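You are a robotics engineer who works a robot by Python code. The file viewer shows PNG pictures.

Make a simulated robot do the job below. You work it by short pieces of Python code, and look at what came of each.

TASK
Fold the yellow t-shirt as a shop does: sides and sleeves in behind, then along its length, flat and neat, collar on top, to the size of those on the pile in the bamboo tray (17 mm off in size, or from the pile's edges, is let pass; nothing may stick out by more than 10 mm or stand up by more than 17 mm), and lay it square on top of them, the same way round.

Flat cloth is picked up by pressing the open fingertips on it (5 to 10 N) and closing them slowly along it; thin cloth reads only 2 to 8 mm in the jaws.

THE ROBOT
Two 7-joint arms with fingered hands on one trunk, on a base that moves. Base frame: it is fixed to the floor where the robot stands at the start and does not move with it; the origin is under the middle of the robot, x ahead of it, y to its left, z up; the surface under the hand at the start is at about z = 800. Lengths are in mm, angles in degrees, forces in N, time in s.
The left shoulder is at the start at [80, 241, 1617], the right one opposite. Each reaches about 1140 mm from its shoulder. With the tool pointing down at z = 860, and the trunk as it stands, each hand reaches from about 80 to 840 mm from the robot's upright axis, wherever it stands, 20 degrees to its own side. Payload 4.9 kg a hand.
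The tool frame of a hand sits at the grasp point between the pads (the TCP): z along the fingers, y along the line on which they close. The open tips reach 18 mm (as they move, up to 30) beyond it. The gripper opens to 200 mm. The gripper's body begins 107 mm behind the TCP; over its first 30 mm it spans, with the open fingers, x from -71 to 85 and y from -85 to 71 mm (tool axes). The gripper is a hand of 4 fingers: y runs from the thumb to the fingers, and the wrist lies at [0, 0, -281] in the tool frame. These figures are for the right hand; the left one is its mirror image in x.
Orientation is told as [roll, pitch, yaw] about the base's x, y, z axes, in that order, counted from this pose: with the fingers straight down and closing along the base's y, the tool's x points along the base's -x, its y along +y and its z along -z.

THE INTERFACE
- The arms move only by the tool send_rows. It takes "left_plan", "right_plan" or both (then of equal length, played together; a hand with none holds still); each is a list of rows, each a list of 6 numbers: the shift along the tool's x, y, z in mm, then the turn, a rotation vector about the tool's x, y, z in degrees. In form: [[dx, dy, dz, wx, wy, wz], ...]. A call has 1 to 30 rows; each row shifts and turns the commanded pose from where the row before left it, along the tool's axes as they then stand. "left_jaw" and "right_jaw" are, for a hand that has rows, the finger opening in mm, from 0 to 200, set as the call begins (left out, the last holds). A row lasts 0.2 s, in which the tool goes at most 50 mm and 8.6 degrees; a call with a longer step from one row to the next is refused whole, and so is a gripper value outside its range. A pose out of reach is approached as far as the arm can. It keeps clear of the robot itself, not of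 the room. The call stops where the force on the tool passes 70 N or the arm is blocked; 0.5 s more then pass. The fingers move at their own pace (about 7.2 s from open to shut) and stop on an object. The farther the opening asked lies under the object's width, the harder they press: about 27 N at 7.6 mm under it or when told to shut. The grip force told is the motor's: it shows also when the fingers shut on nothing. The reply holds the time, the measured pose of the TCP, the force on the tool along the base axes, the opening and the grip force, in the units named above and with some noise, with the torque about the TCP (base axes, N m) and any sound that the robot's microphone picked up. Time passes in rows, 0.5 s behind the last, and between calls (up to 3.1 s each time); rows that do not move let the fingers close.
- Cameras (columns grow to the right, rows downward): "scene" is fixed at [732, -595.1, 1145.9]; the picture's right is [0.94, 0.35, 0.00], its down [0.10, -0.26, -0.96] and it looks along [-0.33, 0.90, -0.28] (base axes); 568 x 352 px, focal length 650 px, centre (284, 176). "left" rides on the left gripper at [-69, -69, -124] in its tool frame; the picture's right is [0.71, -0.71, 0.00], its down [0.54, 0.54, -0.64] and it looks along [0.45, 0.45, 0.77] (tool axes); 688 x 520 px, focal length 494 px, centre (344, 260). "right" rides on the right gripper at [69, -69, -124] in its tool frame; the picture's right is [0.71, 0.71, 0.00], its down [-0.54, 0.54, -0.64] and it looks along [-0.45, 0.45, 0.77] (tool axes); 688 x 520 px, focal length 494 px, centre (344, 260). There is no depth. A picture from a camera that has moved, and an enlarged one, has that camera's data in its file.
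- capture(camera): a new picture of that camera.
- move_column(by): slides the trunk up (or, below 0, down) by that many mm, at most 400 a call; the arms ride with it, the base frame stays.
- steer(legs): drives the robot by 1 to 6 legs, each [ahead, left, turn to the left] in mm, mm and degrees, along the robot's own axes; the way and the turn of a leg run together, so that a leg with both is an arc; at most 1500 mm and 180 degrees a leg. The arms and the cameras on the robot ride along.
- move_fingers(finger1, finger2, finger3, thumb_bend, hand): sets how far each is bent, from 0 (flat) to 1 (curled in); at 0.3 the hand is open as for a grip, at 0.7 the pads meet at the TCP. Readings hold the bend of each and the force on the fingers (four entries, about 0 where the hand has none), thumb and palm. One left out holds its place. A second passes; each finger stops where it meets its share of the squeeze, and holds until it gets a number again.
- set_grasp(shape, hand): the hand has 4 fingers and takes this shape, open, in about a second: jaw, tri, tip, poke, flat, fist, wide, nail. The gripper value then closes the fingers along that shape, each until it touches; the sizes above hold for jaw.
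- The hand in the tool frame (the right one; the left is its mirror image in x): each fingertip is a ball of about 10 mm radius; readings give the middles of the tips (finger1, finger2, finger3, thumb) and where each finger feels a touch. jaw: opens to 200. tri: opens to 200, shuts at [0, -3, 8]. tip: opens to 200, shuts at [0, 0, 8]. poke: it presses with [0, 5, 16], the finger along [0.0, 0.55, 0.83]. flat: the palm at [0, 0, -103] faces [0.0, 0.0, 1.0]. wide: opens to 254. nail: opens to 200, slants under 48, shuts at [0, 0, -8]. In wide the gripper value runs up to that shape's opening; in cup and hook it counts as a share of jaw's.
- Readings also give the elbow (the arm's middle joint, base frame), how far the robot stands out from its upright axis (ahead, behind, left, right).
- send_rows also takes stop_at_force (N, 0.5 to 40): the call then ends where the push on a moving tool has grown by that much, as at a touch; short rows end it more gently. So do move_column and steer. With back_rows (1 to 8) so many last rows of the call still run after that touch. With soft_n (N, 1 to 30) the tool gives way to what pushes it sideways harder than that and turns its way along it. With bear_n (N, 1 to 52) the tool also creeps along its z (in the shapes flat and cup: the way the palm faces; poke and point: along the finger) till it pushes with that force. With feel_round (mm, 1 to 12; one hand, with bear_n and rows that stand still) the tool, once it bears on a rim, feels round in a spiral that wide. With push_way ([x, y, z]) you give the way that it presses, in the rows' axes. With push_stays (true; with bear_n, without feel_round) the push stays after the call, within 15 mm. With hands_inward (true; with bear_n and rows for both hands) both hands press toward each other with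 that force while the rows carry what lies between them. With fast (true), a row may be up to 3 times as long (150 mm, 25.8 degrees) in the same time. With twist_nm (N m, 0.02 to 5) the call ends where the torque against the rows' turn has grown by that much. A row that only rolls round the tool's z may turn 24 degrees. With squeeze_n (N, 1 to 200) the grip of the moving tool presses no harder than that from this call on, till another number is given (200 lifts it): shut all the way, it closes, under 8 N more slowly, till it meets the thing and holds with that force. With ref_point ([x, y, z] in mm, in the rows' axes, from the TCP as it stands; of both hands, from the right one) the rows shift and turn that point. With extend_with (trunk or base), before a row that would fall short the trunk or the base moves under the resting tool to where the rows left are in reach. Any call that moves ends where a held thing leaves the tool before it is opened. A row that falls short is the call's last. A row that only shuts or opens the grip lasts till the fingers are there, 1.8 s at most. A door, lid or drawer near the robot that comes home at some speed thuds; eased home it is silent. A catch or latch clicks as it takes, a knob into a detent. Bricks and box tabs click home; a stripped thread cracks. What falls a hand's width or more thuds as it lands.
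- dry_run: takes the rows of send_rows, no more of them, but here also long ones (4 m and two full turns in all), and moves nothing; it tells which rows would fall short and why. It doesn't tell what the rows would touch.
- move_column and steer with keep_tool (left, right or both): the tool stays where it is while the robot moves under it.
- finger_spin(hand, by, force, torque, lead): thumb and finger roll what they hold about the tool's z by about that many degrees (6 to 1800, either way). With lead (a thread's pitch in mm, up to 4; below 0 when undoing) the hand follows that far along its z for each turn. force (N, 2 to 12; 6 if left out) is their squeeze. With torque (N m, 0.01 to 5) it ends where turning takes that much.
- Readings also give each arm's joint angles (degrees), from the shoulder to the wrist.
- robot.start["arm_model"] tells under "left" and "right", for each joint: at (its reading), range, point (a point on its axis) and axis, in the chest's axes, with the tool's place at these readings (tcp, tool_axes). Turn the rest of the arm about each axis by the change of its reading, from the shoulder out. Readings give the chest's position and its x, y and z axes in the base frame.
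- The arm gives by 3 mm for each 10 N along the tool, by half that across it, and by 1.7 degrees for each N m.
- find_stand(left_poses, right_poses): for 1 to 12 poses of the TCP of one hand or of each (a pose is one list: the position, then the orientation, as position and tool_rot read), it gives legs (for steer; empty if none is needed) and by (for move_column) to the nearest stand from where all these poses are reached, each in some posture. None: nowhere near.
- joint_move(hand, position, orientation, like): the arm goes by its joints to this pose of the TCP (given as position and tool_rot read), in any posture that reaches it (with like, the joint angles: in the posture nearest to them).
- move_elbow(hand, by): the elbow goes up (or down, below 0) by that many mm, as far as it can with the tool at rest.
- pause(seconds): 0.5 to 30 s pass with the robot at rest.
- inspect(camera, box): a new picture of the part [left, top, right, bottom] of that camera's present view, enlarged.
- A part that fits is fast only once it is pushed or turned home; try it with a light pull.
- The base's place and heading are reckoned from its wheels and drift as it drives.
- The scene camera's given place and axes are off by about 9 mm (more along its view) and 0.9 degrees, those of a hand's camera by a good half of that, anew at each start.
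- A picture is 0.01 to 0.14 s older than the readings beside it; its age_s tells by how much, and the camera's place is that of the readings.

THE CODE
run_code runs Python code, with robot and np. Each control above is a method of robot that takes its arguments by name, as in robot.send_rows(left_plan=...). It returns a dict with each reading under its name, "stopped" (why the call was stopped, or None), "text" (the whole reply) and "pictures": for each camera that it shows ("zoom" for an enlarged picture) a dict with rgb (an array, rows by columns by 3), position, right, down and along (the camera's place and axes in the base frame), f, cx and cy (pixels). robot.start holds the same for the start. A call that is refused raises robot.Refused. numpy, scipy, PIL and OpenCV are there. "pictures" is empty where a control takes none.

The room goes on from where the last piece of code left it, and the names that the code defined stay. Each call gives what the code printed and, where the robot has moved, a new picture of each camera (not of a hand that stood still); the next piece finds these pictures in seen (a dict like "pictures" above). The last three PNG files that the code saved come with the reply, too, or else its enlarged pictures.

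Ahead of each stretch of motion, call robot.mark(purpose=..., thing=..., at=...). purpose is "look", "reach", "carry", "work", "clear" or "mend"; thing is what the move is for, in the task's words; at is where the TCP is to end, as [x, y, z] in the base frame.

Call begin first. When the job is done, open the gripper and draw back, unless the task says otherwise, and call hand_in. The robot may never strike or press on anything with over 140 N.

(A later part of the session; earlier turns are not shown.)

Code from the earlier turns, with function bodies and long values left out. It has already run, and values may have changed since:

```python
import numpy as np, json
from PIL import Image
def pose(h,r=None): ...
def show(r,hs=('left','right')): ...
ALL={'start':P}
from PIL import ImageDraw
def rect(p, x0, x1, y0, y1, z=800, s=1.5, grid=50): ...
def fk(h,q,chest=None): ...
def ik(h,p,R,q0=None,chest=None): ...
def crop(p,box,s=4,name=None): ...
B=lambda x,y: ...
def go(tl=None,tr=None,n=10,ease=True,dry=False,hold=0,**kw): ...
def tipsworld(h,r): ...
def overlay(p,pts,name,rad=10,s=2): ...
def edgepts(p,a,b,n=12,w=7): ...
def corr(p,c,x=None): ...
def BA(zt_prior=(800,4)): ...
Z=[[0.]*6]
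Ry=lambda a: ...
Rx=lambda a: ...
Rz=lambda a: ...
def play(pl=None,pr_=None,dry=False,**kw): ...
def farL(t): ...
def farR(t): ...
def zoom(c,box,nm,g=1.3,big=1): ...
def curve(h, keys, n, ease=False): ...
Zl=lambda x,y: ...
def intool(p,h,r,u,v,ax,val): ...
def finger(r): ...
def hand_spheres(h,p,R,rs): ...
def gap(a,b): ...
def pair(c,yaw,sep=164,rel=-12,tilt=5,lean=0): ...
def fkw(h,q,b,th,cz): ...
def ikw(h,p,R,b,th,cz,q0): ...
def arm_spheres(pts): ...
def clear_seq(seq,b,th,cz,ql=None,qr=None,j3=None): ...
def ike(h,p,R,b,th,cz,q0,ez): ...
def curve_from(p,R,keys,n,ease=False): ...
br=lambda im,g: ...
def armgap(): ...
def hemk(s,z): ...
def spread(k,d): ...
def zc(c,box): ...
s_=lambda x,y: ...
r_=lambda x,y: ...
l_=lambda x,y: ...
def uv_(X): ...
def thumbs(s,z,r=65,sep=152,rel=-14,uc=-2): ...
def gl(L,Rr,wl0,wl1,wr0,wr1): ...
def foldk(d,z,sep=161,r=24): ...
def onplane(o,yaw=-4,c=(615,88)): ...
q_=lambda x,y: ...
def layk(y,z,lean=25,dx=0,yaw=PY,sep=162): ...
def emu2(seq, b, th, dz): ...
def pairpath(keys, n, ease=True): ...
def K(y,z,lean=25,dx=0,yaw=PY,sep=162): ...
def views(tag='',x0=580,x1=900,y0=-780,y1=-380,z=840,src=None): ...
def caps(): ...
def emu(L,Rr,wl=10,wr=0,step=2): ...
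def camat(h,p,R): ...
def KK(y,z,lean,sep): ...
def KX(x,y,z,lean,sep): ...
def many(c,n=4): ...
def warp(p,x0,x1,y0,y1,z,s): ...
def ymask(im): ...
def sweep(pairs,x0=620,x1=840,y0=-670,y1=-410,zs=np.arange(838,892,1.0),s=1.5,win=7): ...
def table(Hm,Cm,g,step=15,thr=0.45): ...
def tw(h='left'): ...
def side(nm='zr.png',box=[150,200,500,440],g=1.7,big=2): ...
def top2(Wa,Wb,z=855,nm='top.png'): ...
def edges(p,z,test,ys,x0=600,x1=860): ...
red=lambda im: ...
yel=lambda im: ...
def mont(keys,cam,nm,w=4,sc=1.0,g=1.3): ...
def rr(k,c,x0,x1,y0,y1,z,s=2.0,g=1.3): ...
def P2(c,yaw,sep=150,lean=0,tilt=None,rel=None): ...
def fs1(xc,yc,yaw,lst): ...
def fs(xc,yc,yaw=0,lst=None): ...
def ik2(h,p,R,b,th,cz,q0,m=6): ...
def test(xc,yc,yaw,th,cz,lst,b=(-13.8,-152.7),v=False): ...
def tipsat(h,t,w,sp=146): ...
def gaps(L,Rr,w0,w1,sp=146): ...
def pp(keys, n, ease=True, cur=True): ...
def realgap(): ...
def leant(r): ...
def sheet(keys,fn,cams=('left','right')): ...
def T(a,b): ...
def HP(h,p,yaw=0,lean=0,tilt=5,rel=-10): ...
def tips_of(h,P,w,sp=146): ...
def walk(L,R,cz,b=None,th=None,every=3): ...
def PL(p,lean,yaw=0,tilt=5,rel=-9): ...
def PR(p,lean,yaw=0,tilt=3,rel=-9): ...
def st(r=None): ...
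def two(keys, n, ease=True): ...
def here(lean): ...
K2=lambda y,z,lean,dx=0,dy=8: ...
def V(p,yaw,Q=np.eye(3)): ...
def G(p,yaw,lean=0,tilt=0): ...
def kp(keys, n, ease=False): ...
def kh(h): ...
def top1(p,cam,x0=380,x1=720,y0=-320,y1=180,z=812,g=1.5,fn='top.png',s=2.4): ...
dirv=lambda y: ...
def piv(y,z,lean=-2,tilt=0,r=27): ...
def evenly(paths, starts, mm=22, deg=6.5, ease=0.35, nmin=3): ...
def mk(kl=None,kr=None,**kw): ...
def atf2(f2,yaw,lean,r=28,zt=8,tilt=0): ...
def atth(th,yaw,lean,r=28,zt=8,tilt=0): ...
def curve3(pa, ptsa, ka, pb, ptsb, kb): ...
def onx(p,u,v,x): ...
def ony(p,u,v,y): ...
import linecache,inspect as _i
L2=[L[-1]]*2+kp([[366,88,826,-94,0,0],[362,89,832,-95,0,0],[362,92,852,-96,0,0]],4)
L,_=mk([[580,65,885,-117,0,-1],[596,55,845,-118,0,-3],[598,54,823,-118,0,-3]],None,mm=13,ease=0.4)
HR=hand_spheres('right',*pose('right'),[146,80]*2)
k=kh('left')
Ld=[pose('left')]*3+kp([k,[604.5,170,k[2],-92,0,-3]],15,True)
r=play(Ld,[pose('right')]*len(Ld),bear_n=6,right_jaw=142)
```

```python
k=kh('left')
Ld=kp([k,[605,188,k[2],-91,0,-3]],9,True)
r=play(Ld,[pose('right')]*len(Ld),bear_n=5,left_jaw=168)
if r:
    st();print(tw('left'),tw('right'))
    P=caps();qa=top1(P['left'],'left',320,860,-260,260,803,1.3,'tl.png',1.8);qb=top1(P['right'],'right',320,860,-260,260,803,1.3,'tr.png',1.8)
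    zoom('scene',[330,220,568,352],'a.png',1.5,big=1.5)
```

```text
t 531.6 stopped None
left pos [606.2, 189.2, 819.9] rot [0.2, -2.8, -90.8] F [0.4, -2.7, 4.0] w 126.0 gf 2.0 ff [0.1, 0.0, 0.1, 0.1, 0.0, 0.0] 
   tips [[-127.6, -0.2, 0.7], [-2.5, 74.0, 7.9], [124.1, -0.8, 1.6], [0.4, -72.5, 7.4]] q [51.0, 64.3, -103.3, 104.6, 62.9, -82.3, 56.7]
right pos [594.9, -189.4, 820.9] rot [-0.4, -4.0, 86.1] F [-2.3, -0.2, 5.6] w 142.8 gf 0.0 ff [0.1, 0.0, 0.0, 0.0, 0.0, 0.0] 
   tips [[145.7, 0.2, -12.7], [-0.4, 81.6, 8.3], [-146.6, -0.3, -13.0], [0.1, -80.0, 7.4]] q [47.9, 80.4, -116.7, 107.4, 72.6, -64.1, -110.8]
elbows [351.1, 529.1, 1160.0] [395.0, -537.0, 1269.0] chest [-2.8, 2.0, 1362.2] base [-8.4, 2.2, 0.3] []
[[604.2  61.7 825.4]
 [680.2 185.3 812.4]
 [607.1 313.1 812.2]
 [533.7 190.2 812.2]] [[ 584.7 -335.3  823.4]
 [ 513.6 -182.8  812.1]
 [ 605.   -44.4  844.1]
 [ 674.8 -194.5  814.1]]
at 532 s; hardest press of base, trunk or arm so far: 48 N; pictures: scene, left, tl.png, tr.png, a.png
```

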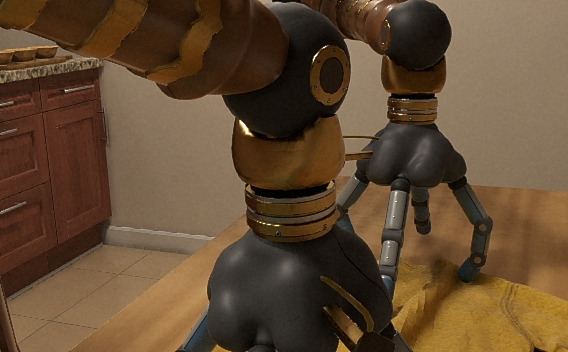

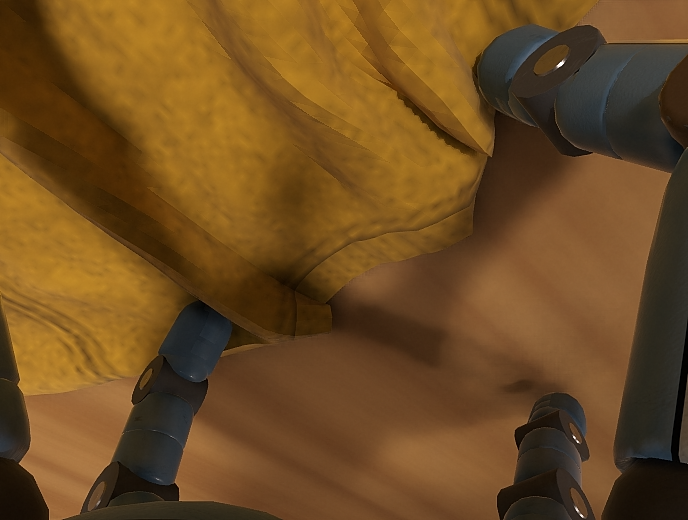

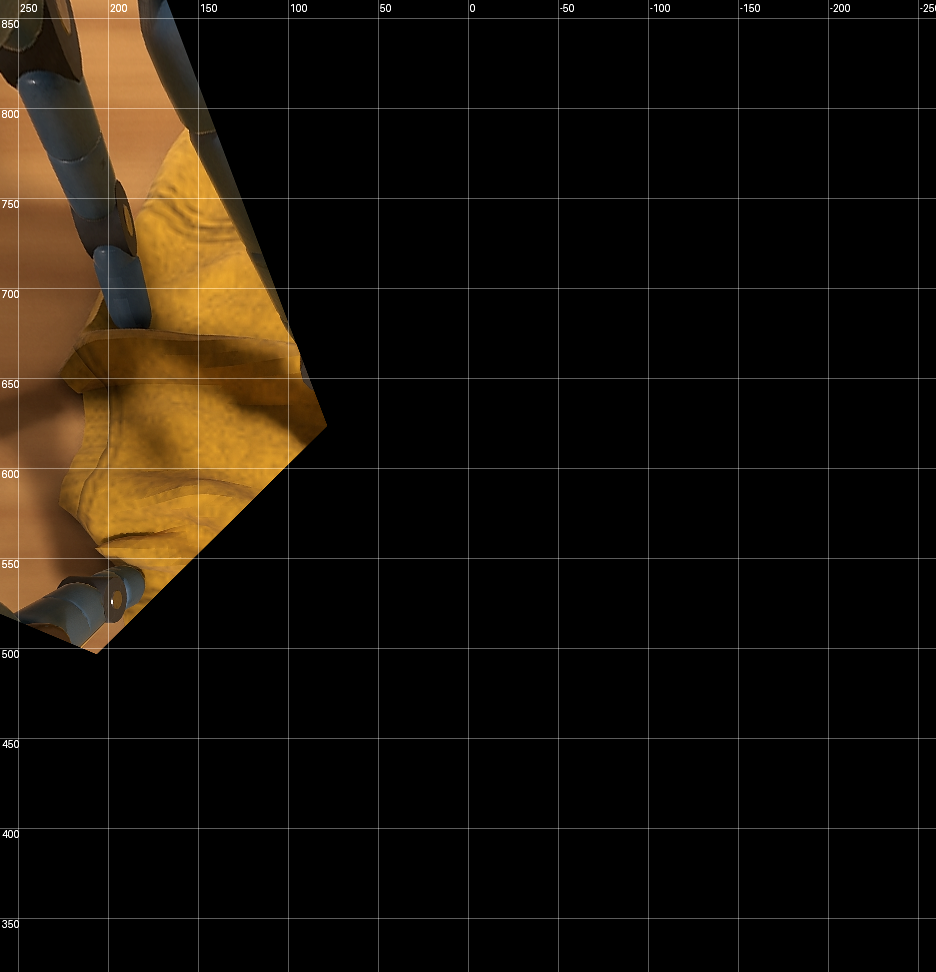

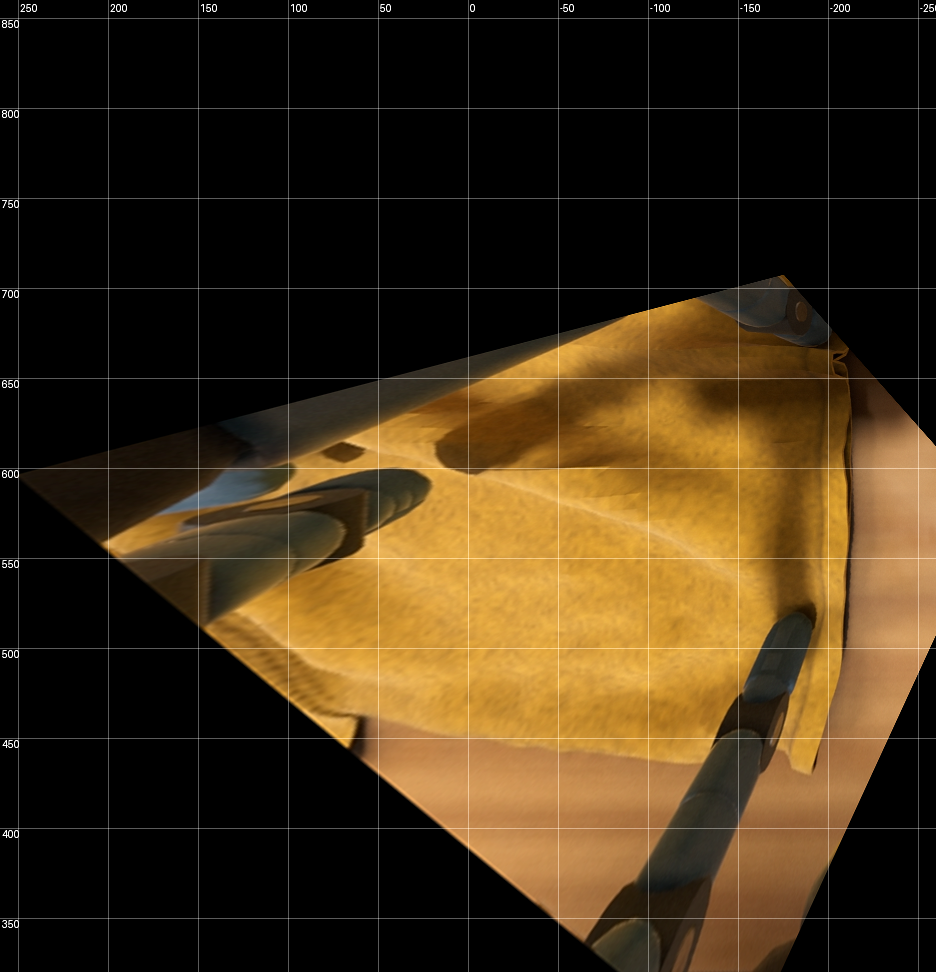

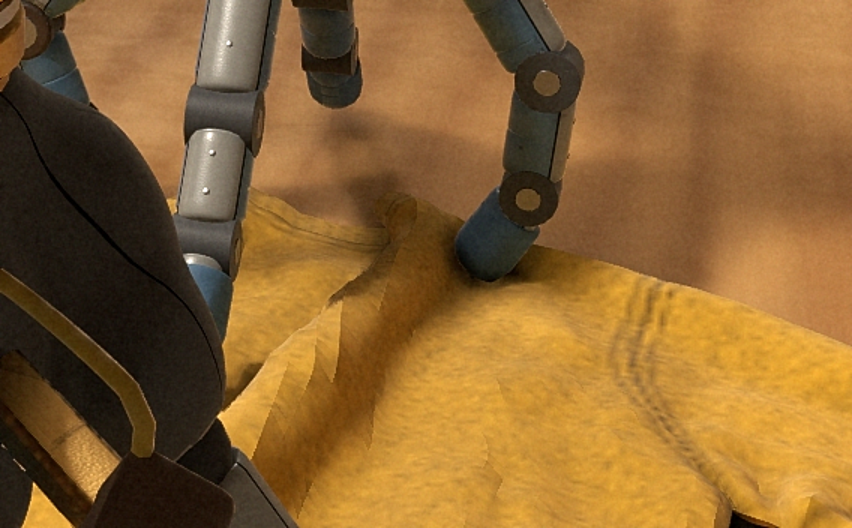

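```python
k=kh('left')
Ld=kp([k,[604,181,k[2],-91,0,-2]],6,True)
r=play(Ld,None,bear_n=4,left_jaw=176)
if r:
    st();print(tw('left'),tw('right'))
    P=caps();qa=top1(P['left'],'left',320,860,-260,260,803,1.3,'tl.png',1.8);qb=top1(P['right'],'right',320,860,-260,260,803,1.3,'tr.png',1.8)
    zoom('scene',[330,220,568,352],'a.png',1.5,big=1.5)
```

```text
t 534.0 stopped None
left pos [604.3, 180.4, 821.3] rot [0.2, -1.8, -91.3] F [1.5, 0.2, 9.2] w 163.6 gf 8.0 ff [0.1, 0.0, 0.1, 0.0, 0.0, 0.0] 
   tips [[-134.2, 0.2, -3.0], [-0.2, 80.8, 11.1], [137.4, -0.6, -4.1], [0.4, -81.8, 10.0]] q [49.6, 64.3, -103.2, 104.8, 62.3, -83.2, 57.9]
right pos [594.8, -189.7, 820.4] rot [-0.7, -4.0, 86.1] F [-1.7, -0.1, 5.0] w 141.1 gf 0.0 ff [0.1, 0.0, 0.0, 0.0, 0.0, 0.1] 
   tips [[145.7, 0.2, -12.7], [-0.1, 80.8, 6.9], [-146.6, -0.3, -13.0], [0.1, -80.0, 7.4]] q [47.9, 80.3, -116.8, 107.5, 72.1, -64.0, -110.6]
elbows [358.0, 522.0, 1160.0] [395.0, -537.0, 1269.0] chest [-3.2, 1.8, 1362.5] base [-8.4, 2.2, 0.3] []
[[601.4  46.4 828.5]
 [685.1 178.  810.5]
 [606.8 317.8 821.1]
 [522.6 182.3 811. ]] [[ 584.5 -335.6  822.9]
 [ 514.3 -183.6  812.5]
 [ 604.8  -44.7  843.6]
 [ 674.7 -194.8  814. ]]
at 534 s; hardest press of base, trunk or arm so far: 48 N; pictures: scene, left, tl.png, tr.png, a.png
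```

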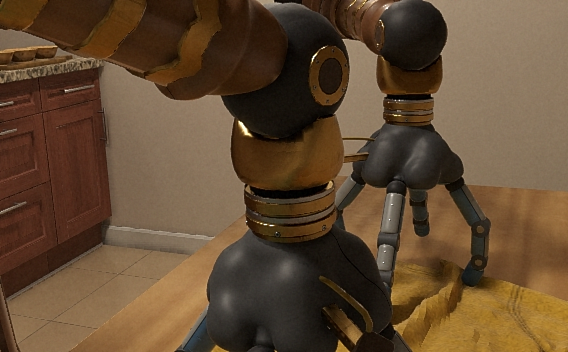

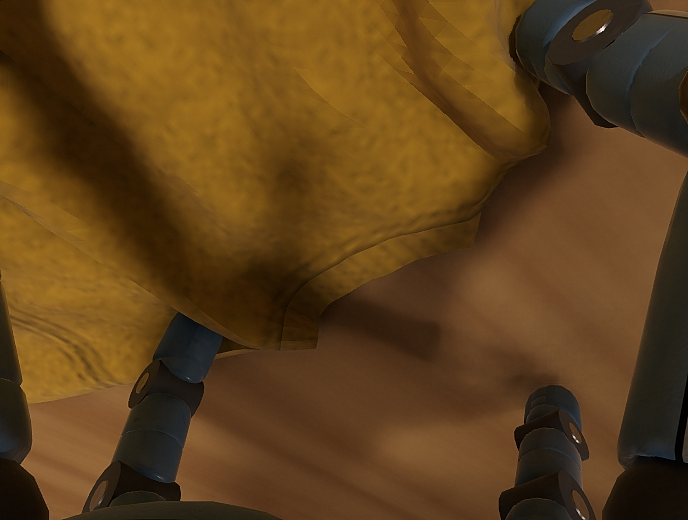

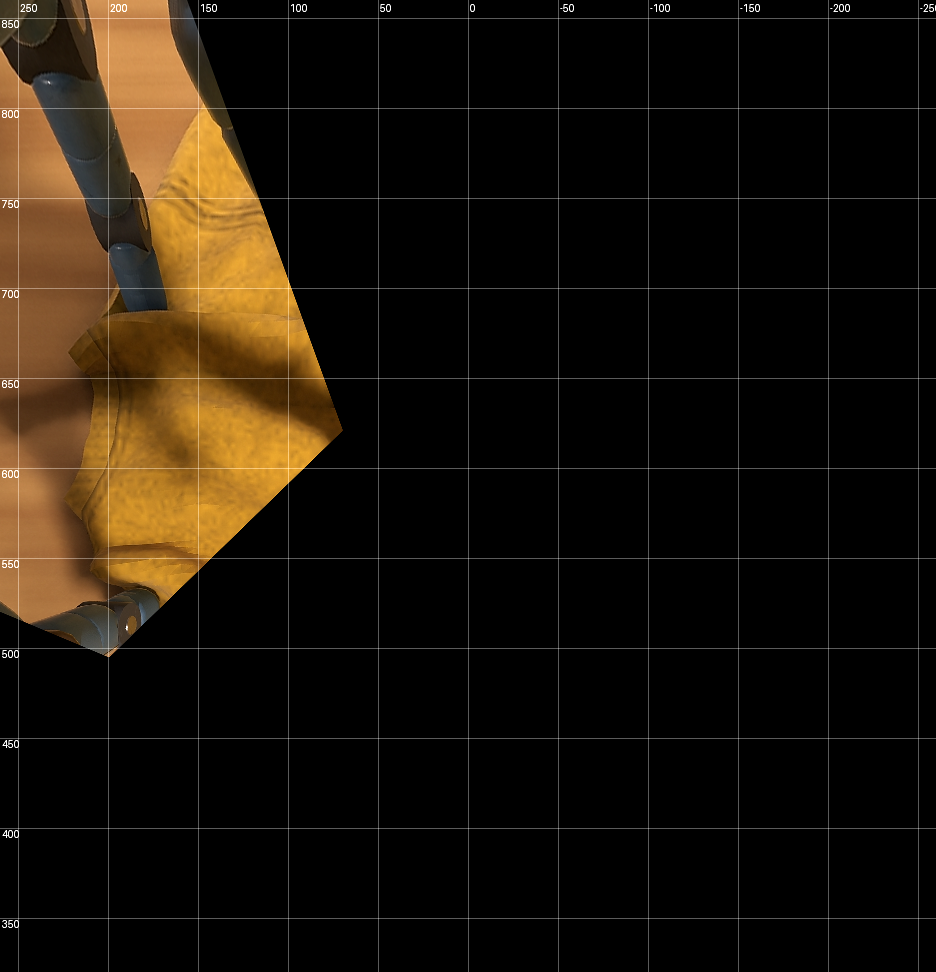

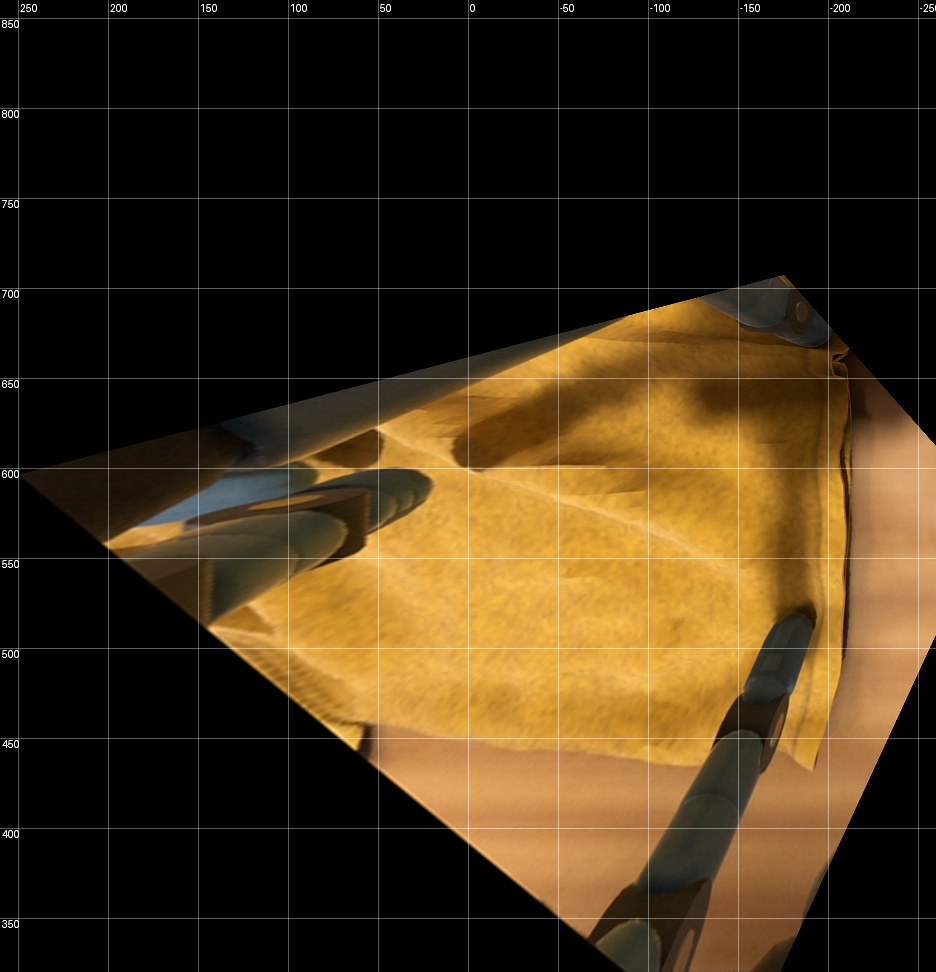

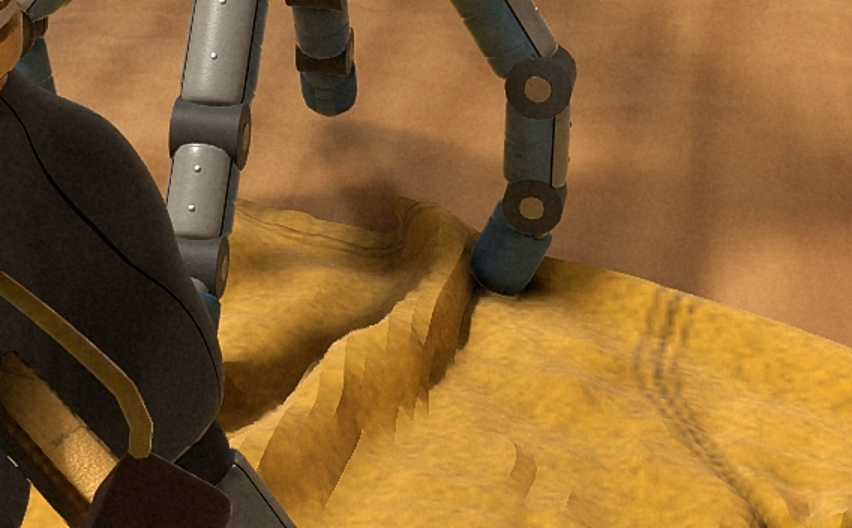

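```python
def sheet(keys,fn,g=1.4):
    W=688;H=520
    im=Image.new('RGB',(W*3,H*len(keys)))
    for i,k in enumerate(keys):
        for j,c in enumerate(['scene','left','right']):
            a=br(Image.fromarray(ALL[k][c]['rgb']),g);ImageDraw.Draw(a).text((5,5),k+' '+c,fill=(255,255,255));im.paste(a,(j*W,i*H))
    im.save(fn)
sheet(['o2','h3','l1'],'a.png');sheet(['l2','l3','l4'],'b.png');sheet(['o3','c0','hang'],'c.png')
```

```text
at 534 s; hardest press of base, trunk or arm so far: 48 N; pictures: none, as the robot has not moved
```

View /tmp/a.png

```text
The path /tmp/a.png does not exist. Please provide a valid path.
```

```python
import os;print(os.getcwd(),[ (f,os.path.getsize(f)) for f in ['a.png','b.png','c.png']])
for f in 'abc':
    Image.open(f+'.png').resize((1548,1170),Image.LANCZOS).save('s'+f+'.png')
```

```text
/workdir/runs/start0 [('a.png', 3810836), ('b.png', 3716035), ('c.png', 3748575)]
at 534 s; hardest press of base, trunk or arm so far: 48 N; pictures: sa.png, sb.png, sc.png
```

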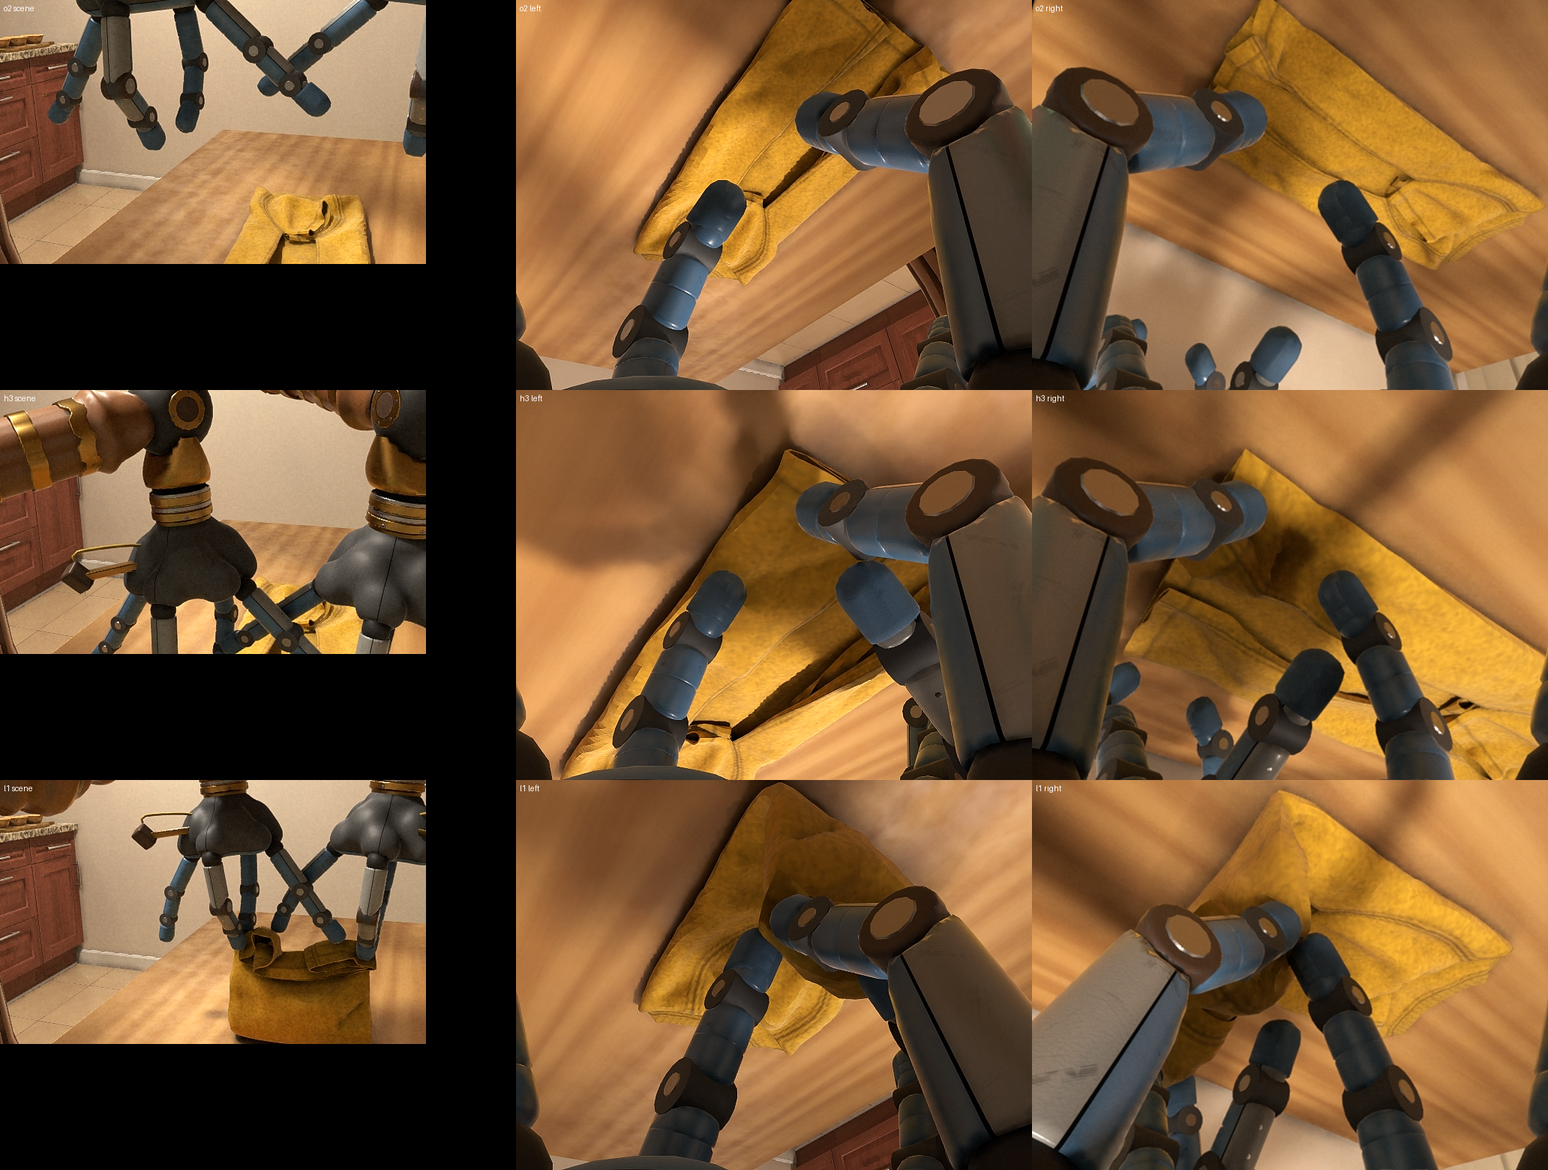

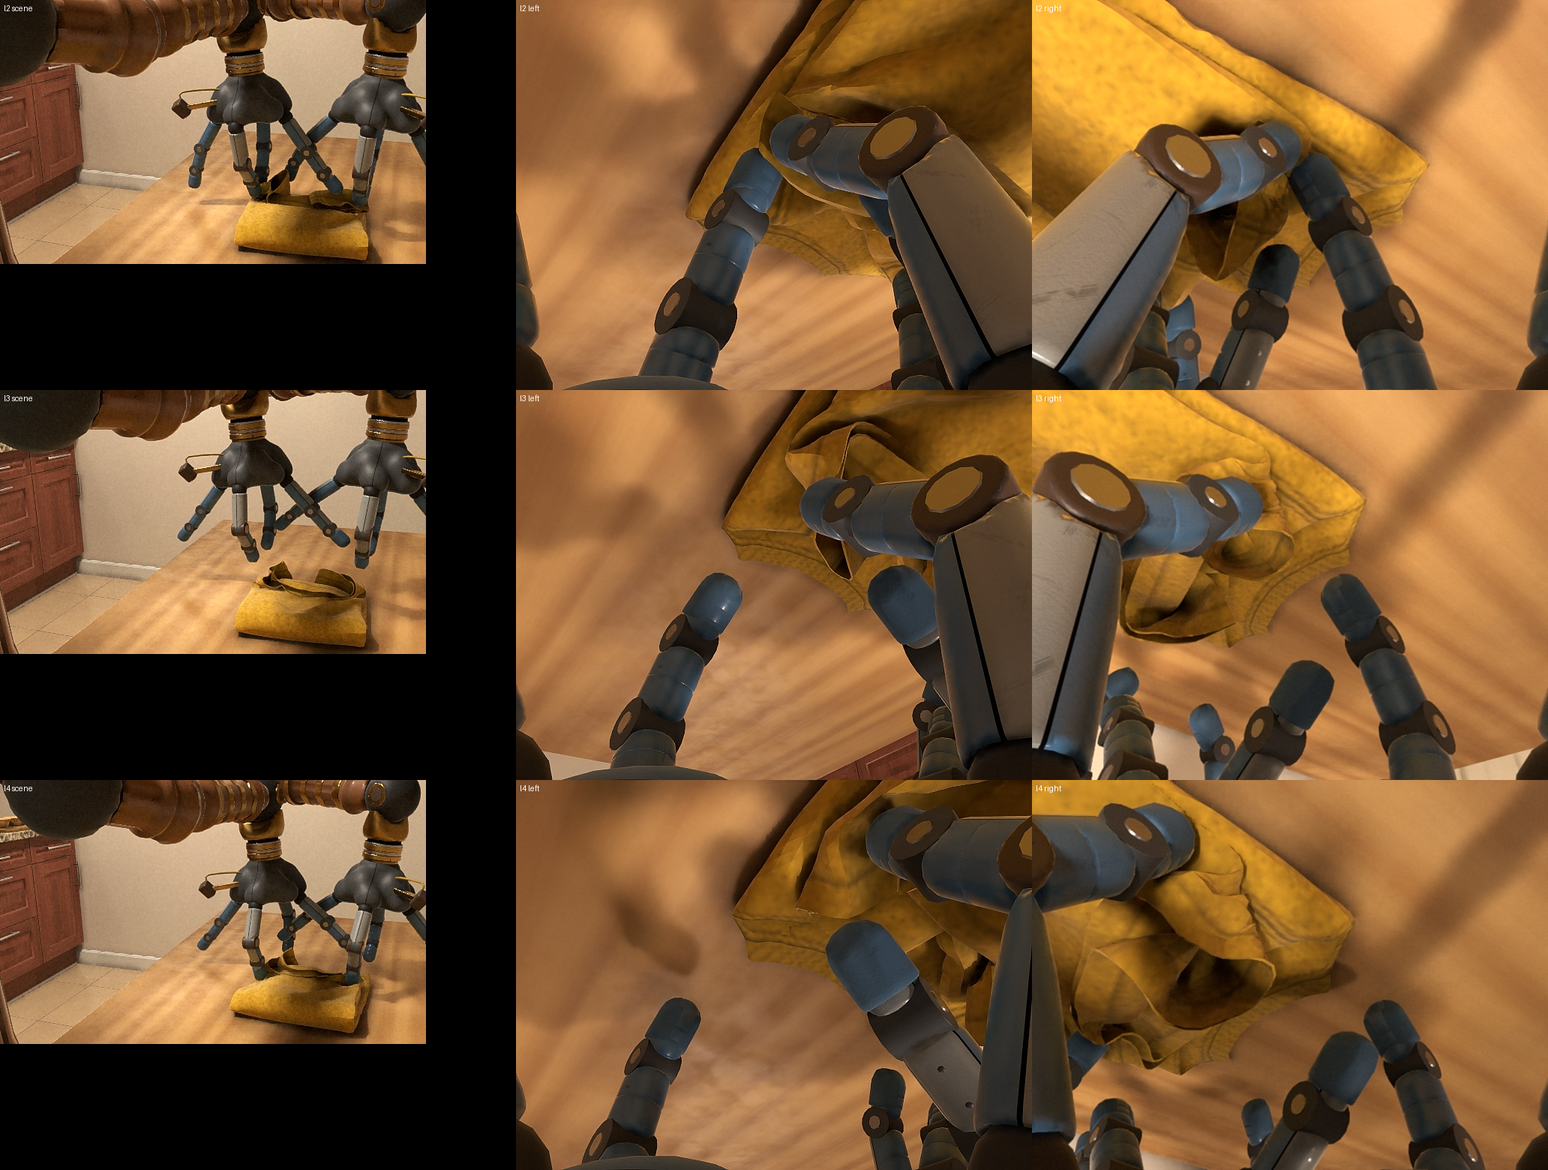

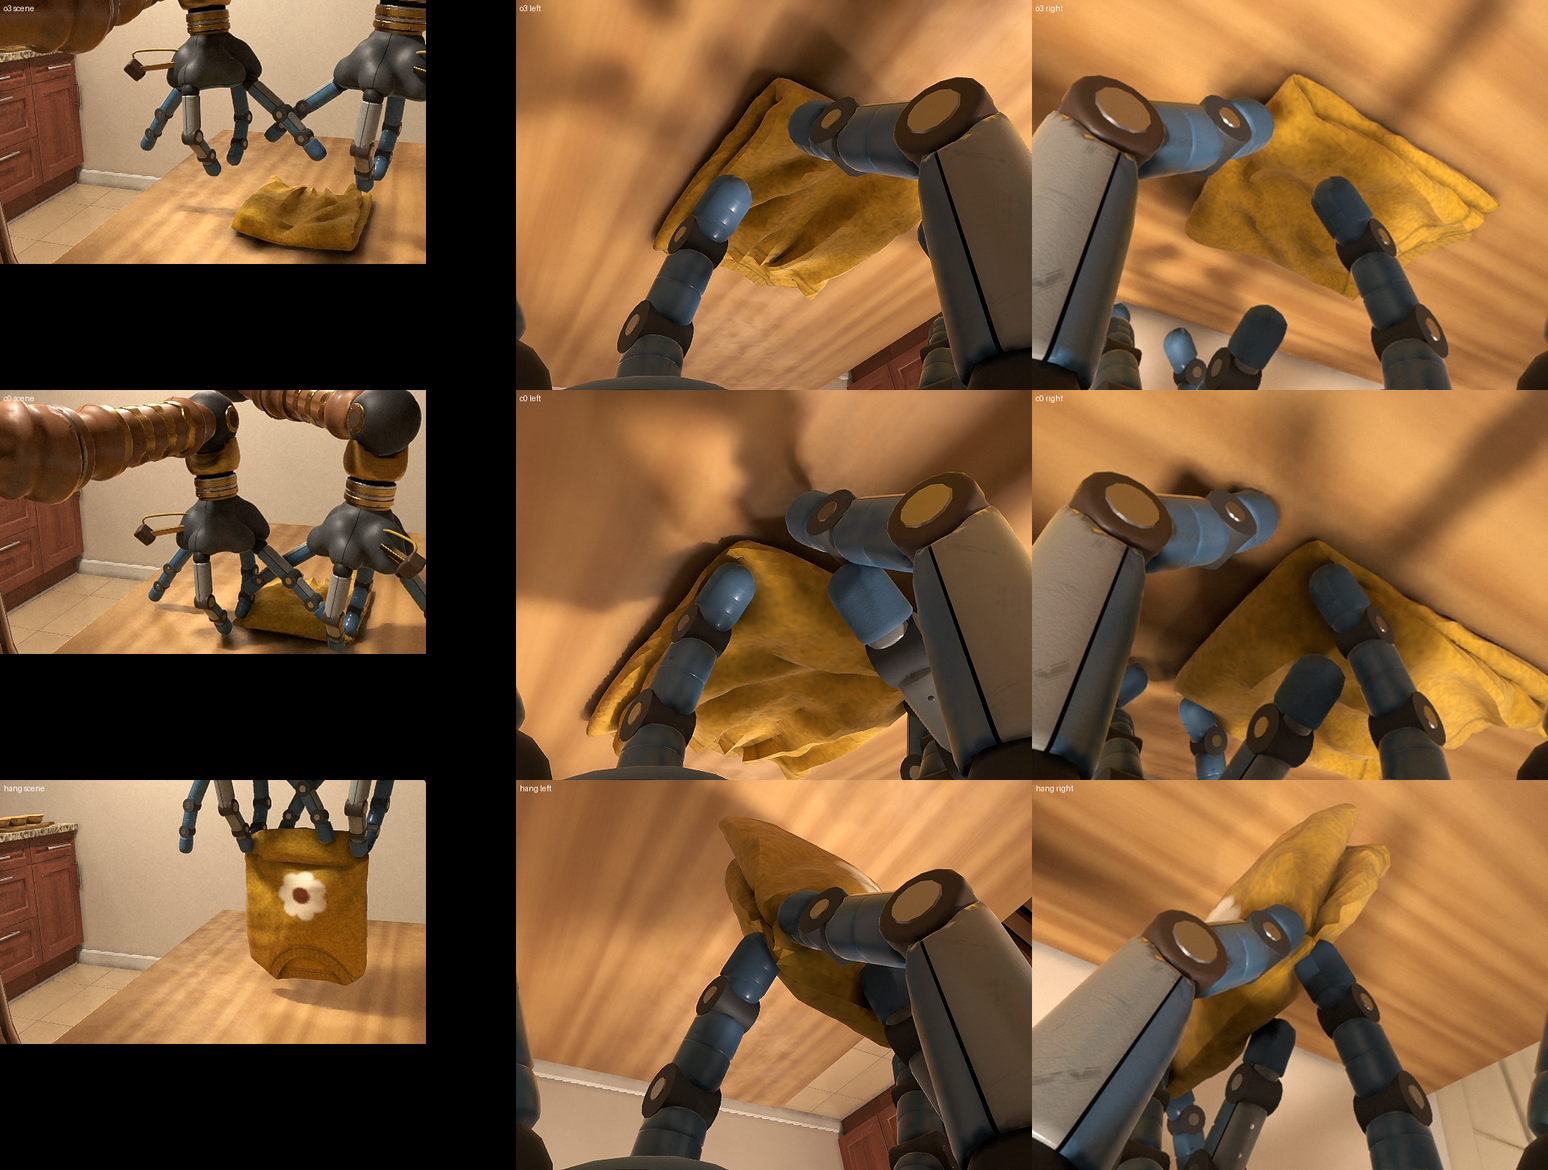

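```python
def duo(k,fn,x0=480,x1=780,y0=-240,y1=300,z=806,s=1.6):
    a=br(rect(corr(ALL[k]['left'],'left'),x0,x1,y0,y1,z=z,s=s),1.5);b=br(rect(corr(ALL[k]['right'],'right'),x0,x1,y0,y1,z=z,s=s),1.4)
    im=Image.new('RGB',(a.width,a.height*2));im.paste(a,(0,0));im.paste(b,(0,a.height));im.save(fn)
duo('o2','t1.png',s=2);duo('o3','t2.png',y0=-40,y1=320,z=812,s=2)
sh=corr(ALL['hang']['scene'],'scene')
print([ony(sh,u,v,95).round().tolist() for u,v in [(330,90),(490,90),(328,160),(490,160),(332,220),(488,235),(360,258),(470,268),(410,65)]])
Image.fromarray(ALL['hang']['scene']['rgb']).resize((1136,704),Image.BICUBIC).save('t3.png')
```

```text
[[532.0, 95.0, 1048.0], [700.0, 95.0, 1054.0], [530.0, 95.0, 969.0], [705.0, 95.0, 982.0], [535.0, 95.0, 897.0], [709.0, 95.0, 899.0], [569.0, 95.0, 854.0], [693.0, 95.0, 858.0], [619.0, 95.0, 1078.0]]
at 534 s; hardest press of base, trunk or arm so far: 48 N; pictures: t1.png, t2.png, t3.png
```

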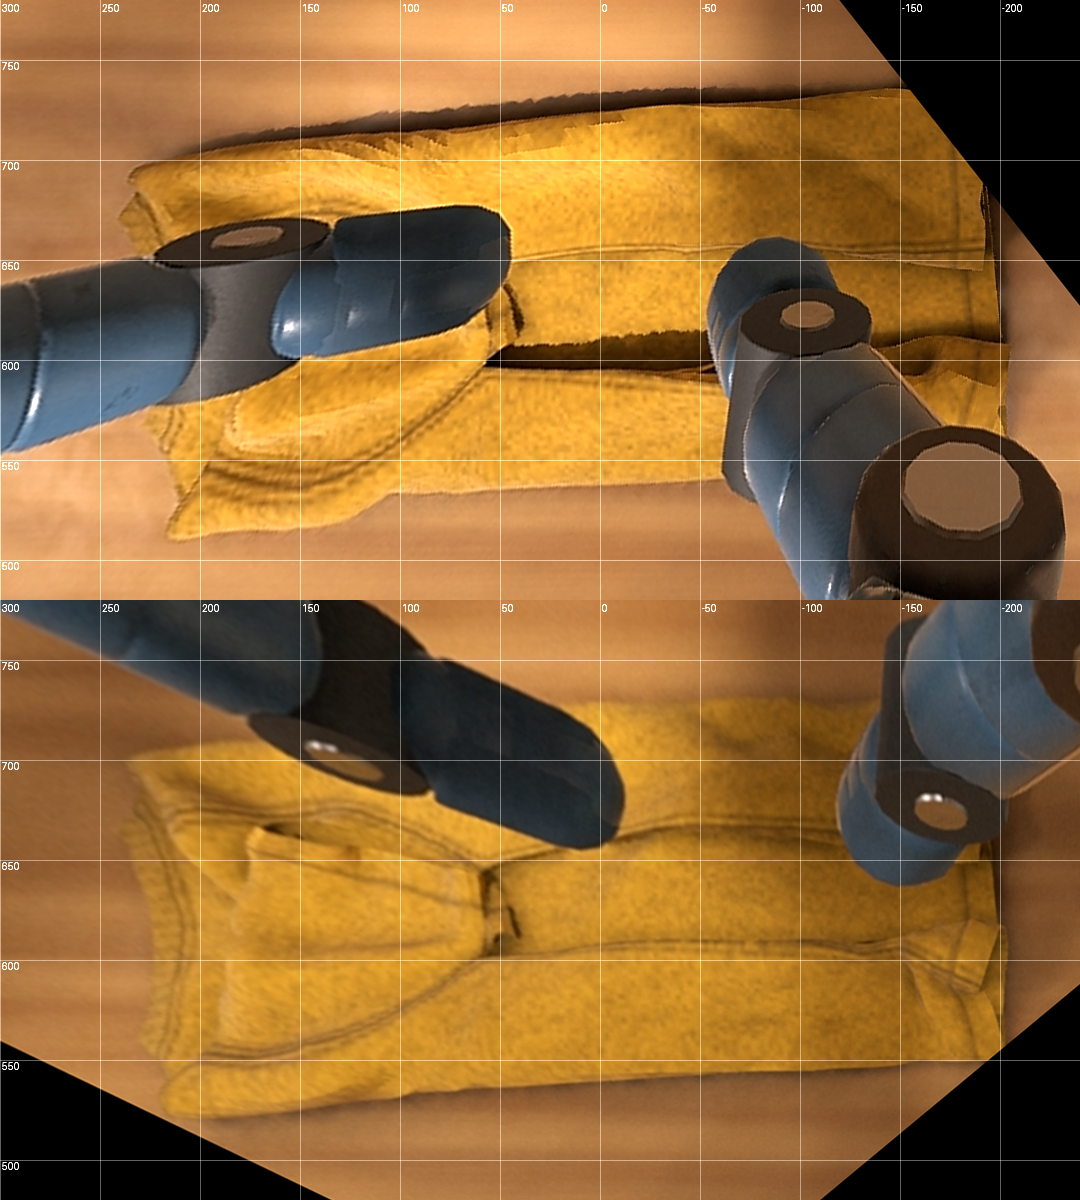

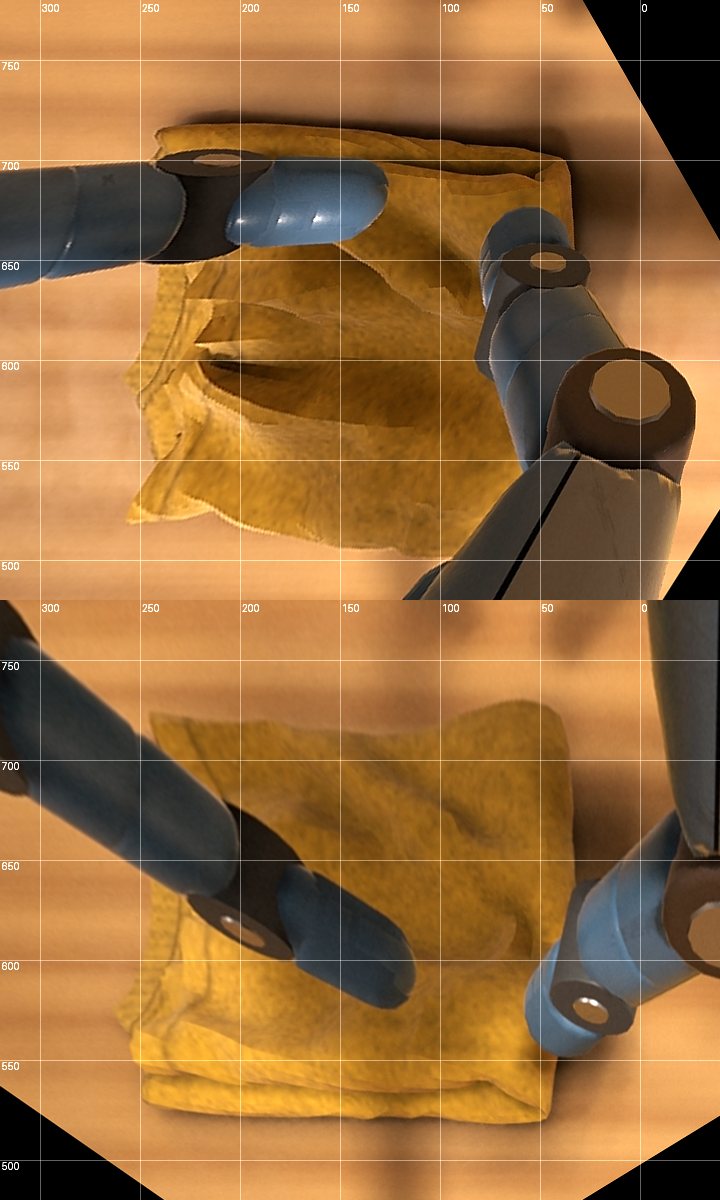

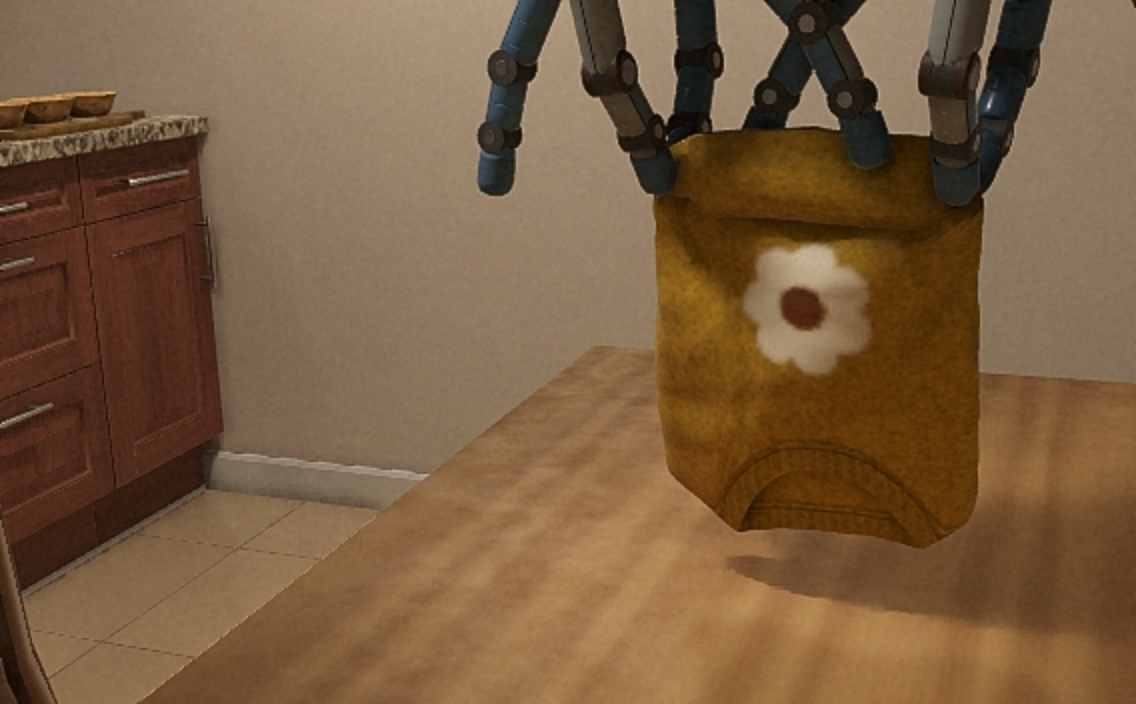

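```python
def duo2(pa,pb,fn,x0=590,x1=880,y0=-720,y1=-370,z=850,s=2,c=True):
    a=br(rect(corr(pa,'left') if c else pa,x0,x1,y0,y1,z=z,s=s),1.6);b=br(rect(corr(pb,'right') if c else pb,x0,x1,y0,y1,z=z,s=s),1.4)
    im=Image.new('RGB',(a.width*2,a.height));im.paste(a,(0,0));im.paste(b,(a.width,0));im.save(fn)
duo2(ALL['d1']['left'],ALL['d1']['right'],'t1.png')
duo2(ALL['va']['left'],ALL['va']['right'],'t2.png',c=False)
duo2(ALL['vb']['left'],ALL['vb']['right'],'t3.png',c=False)
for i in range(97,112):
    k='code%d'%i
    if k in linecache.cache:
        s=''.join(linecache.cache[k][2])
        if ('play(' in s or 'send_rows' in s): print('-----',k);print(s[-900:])
```

```text
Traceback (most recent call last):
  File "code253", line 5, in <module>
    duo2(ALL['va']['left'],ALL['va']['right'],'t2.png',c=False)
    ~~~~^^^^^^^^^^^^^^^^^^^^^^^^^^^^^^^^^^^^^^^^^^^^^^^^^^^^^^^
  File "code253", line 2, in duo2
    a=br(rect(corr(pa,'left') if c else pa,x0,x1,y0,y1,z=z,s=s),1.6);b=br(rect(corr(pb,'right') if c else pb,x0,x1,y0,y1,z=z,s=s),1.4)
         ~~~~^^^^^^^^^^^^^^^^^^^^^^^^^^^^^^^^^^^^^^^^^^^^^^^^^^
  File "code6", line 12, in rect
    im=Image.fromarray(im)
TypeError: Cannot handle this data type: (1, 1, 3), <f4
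at 534 s; hardest press of base, trunk or arm so far: 48 N; pictures: t1.png
```

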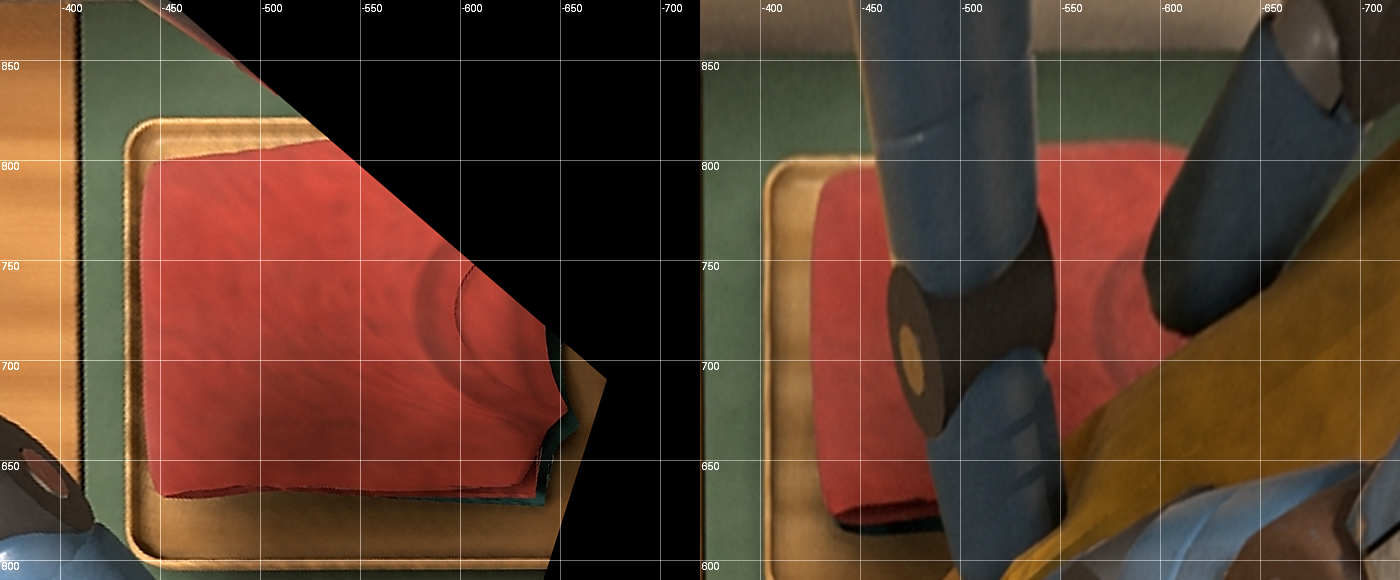

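```python
def u8(p):
    q=dict(p);q['rgb']=np.clip(p['rgb'],0,255).astype('u1');return q
duo2(u8(ALL['va']['left']),u8(ALL['va']['right']),'t2.png',c=False)
duo2(u8(ALL['vb']['left']),u8(ALL['vb']['right']),'t3.png',c=False)
duo2(u8(ALL['wa']),u8(ALL['wb']),'t1.png',c=False)
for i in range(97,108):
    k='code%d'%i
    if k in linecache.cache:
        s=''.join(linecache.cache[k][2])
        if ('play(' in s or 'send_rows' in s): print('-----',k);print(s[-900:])
```

```text
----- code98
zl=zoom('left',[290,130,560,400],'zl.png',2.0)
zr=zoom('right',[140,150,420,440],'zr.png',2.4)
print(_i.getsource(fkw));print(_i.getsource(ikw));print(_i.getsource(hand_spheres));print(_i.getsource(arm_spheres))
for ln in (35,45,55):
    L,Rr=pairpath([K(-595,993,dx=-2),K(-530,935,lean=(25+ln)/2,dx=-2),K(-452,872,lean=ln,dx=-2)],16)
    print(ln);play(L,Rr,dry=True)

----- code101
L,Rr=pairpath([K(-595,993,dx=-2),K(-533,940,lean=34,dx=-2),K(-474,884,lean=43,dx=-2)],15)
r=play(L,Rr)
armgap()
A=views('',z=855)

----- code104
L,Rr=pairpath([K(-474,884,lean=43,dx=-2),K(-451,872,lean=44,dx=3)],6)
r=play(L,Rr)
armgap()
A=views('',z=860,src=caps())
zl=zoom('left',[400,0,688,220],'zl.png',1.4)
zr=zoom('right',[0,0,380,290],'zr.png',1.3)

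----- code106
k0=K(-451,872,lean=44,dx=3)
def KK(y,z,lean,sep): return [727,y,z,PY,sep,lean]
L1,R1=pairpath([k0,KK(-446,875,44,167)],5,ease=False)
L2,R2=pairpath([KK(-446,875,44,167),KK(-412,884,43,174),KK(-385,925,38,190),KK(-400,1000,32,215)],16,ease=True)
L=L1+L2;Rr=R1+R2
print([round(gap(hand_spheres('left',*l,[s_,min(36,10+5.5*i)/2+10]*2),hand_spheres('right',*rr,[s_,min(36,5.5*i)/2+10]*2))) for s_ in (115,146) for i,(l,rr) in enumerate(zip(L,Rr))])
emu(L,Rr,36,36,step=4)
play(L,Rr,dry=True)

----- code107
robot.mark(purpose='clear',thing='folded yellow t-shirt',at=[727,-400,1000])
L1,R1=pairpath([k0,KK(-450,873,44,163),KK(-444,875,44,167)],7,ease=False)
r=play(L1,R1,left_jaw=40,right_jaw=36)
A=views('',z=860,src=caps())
at 534 s; hardest press of base, trunk or arm so far: 48 N; pictures: t2.png, t3.png, t1.png
```

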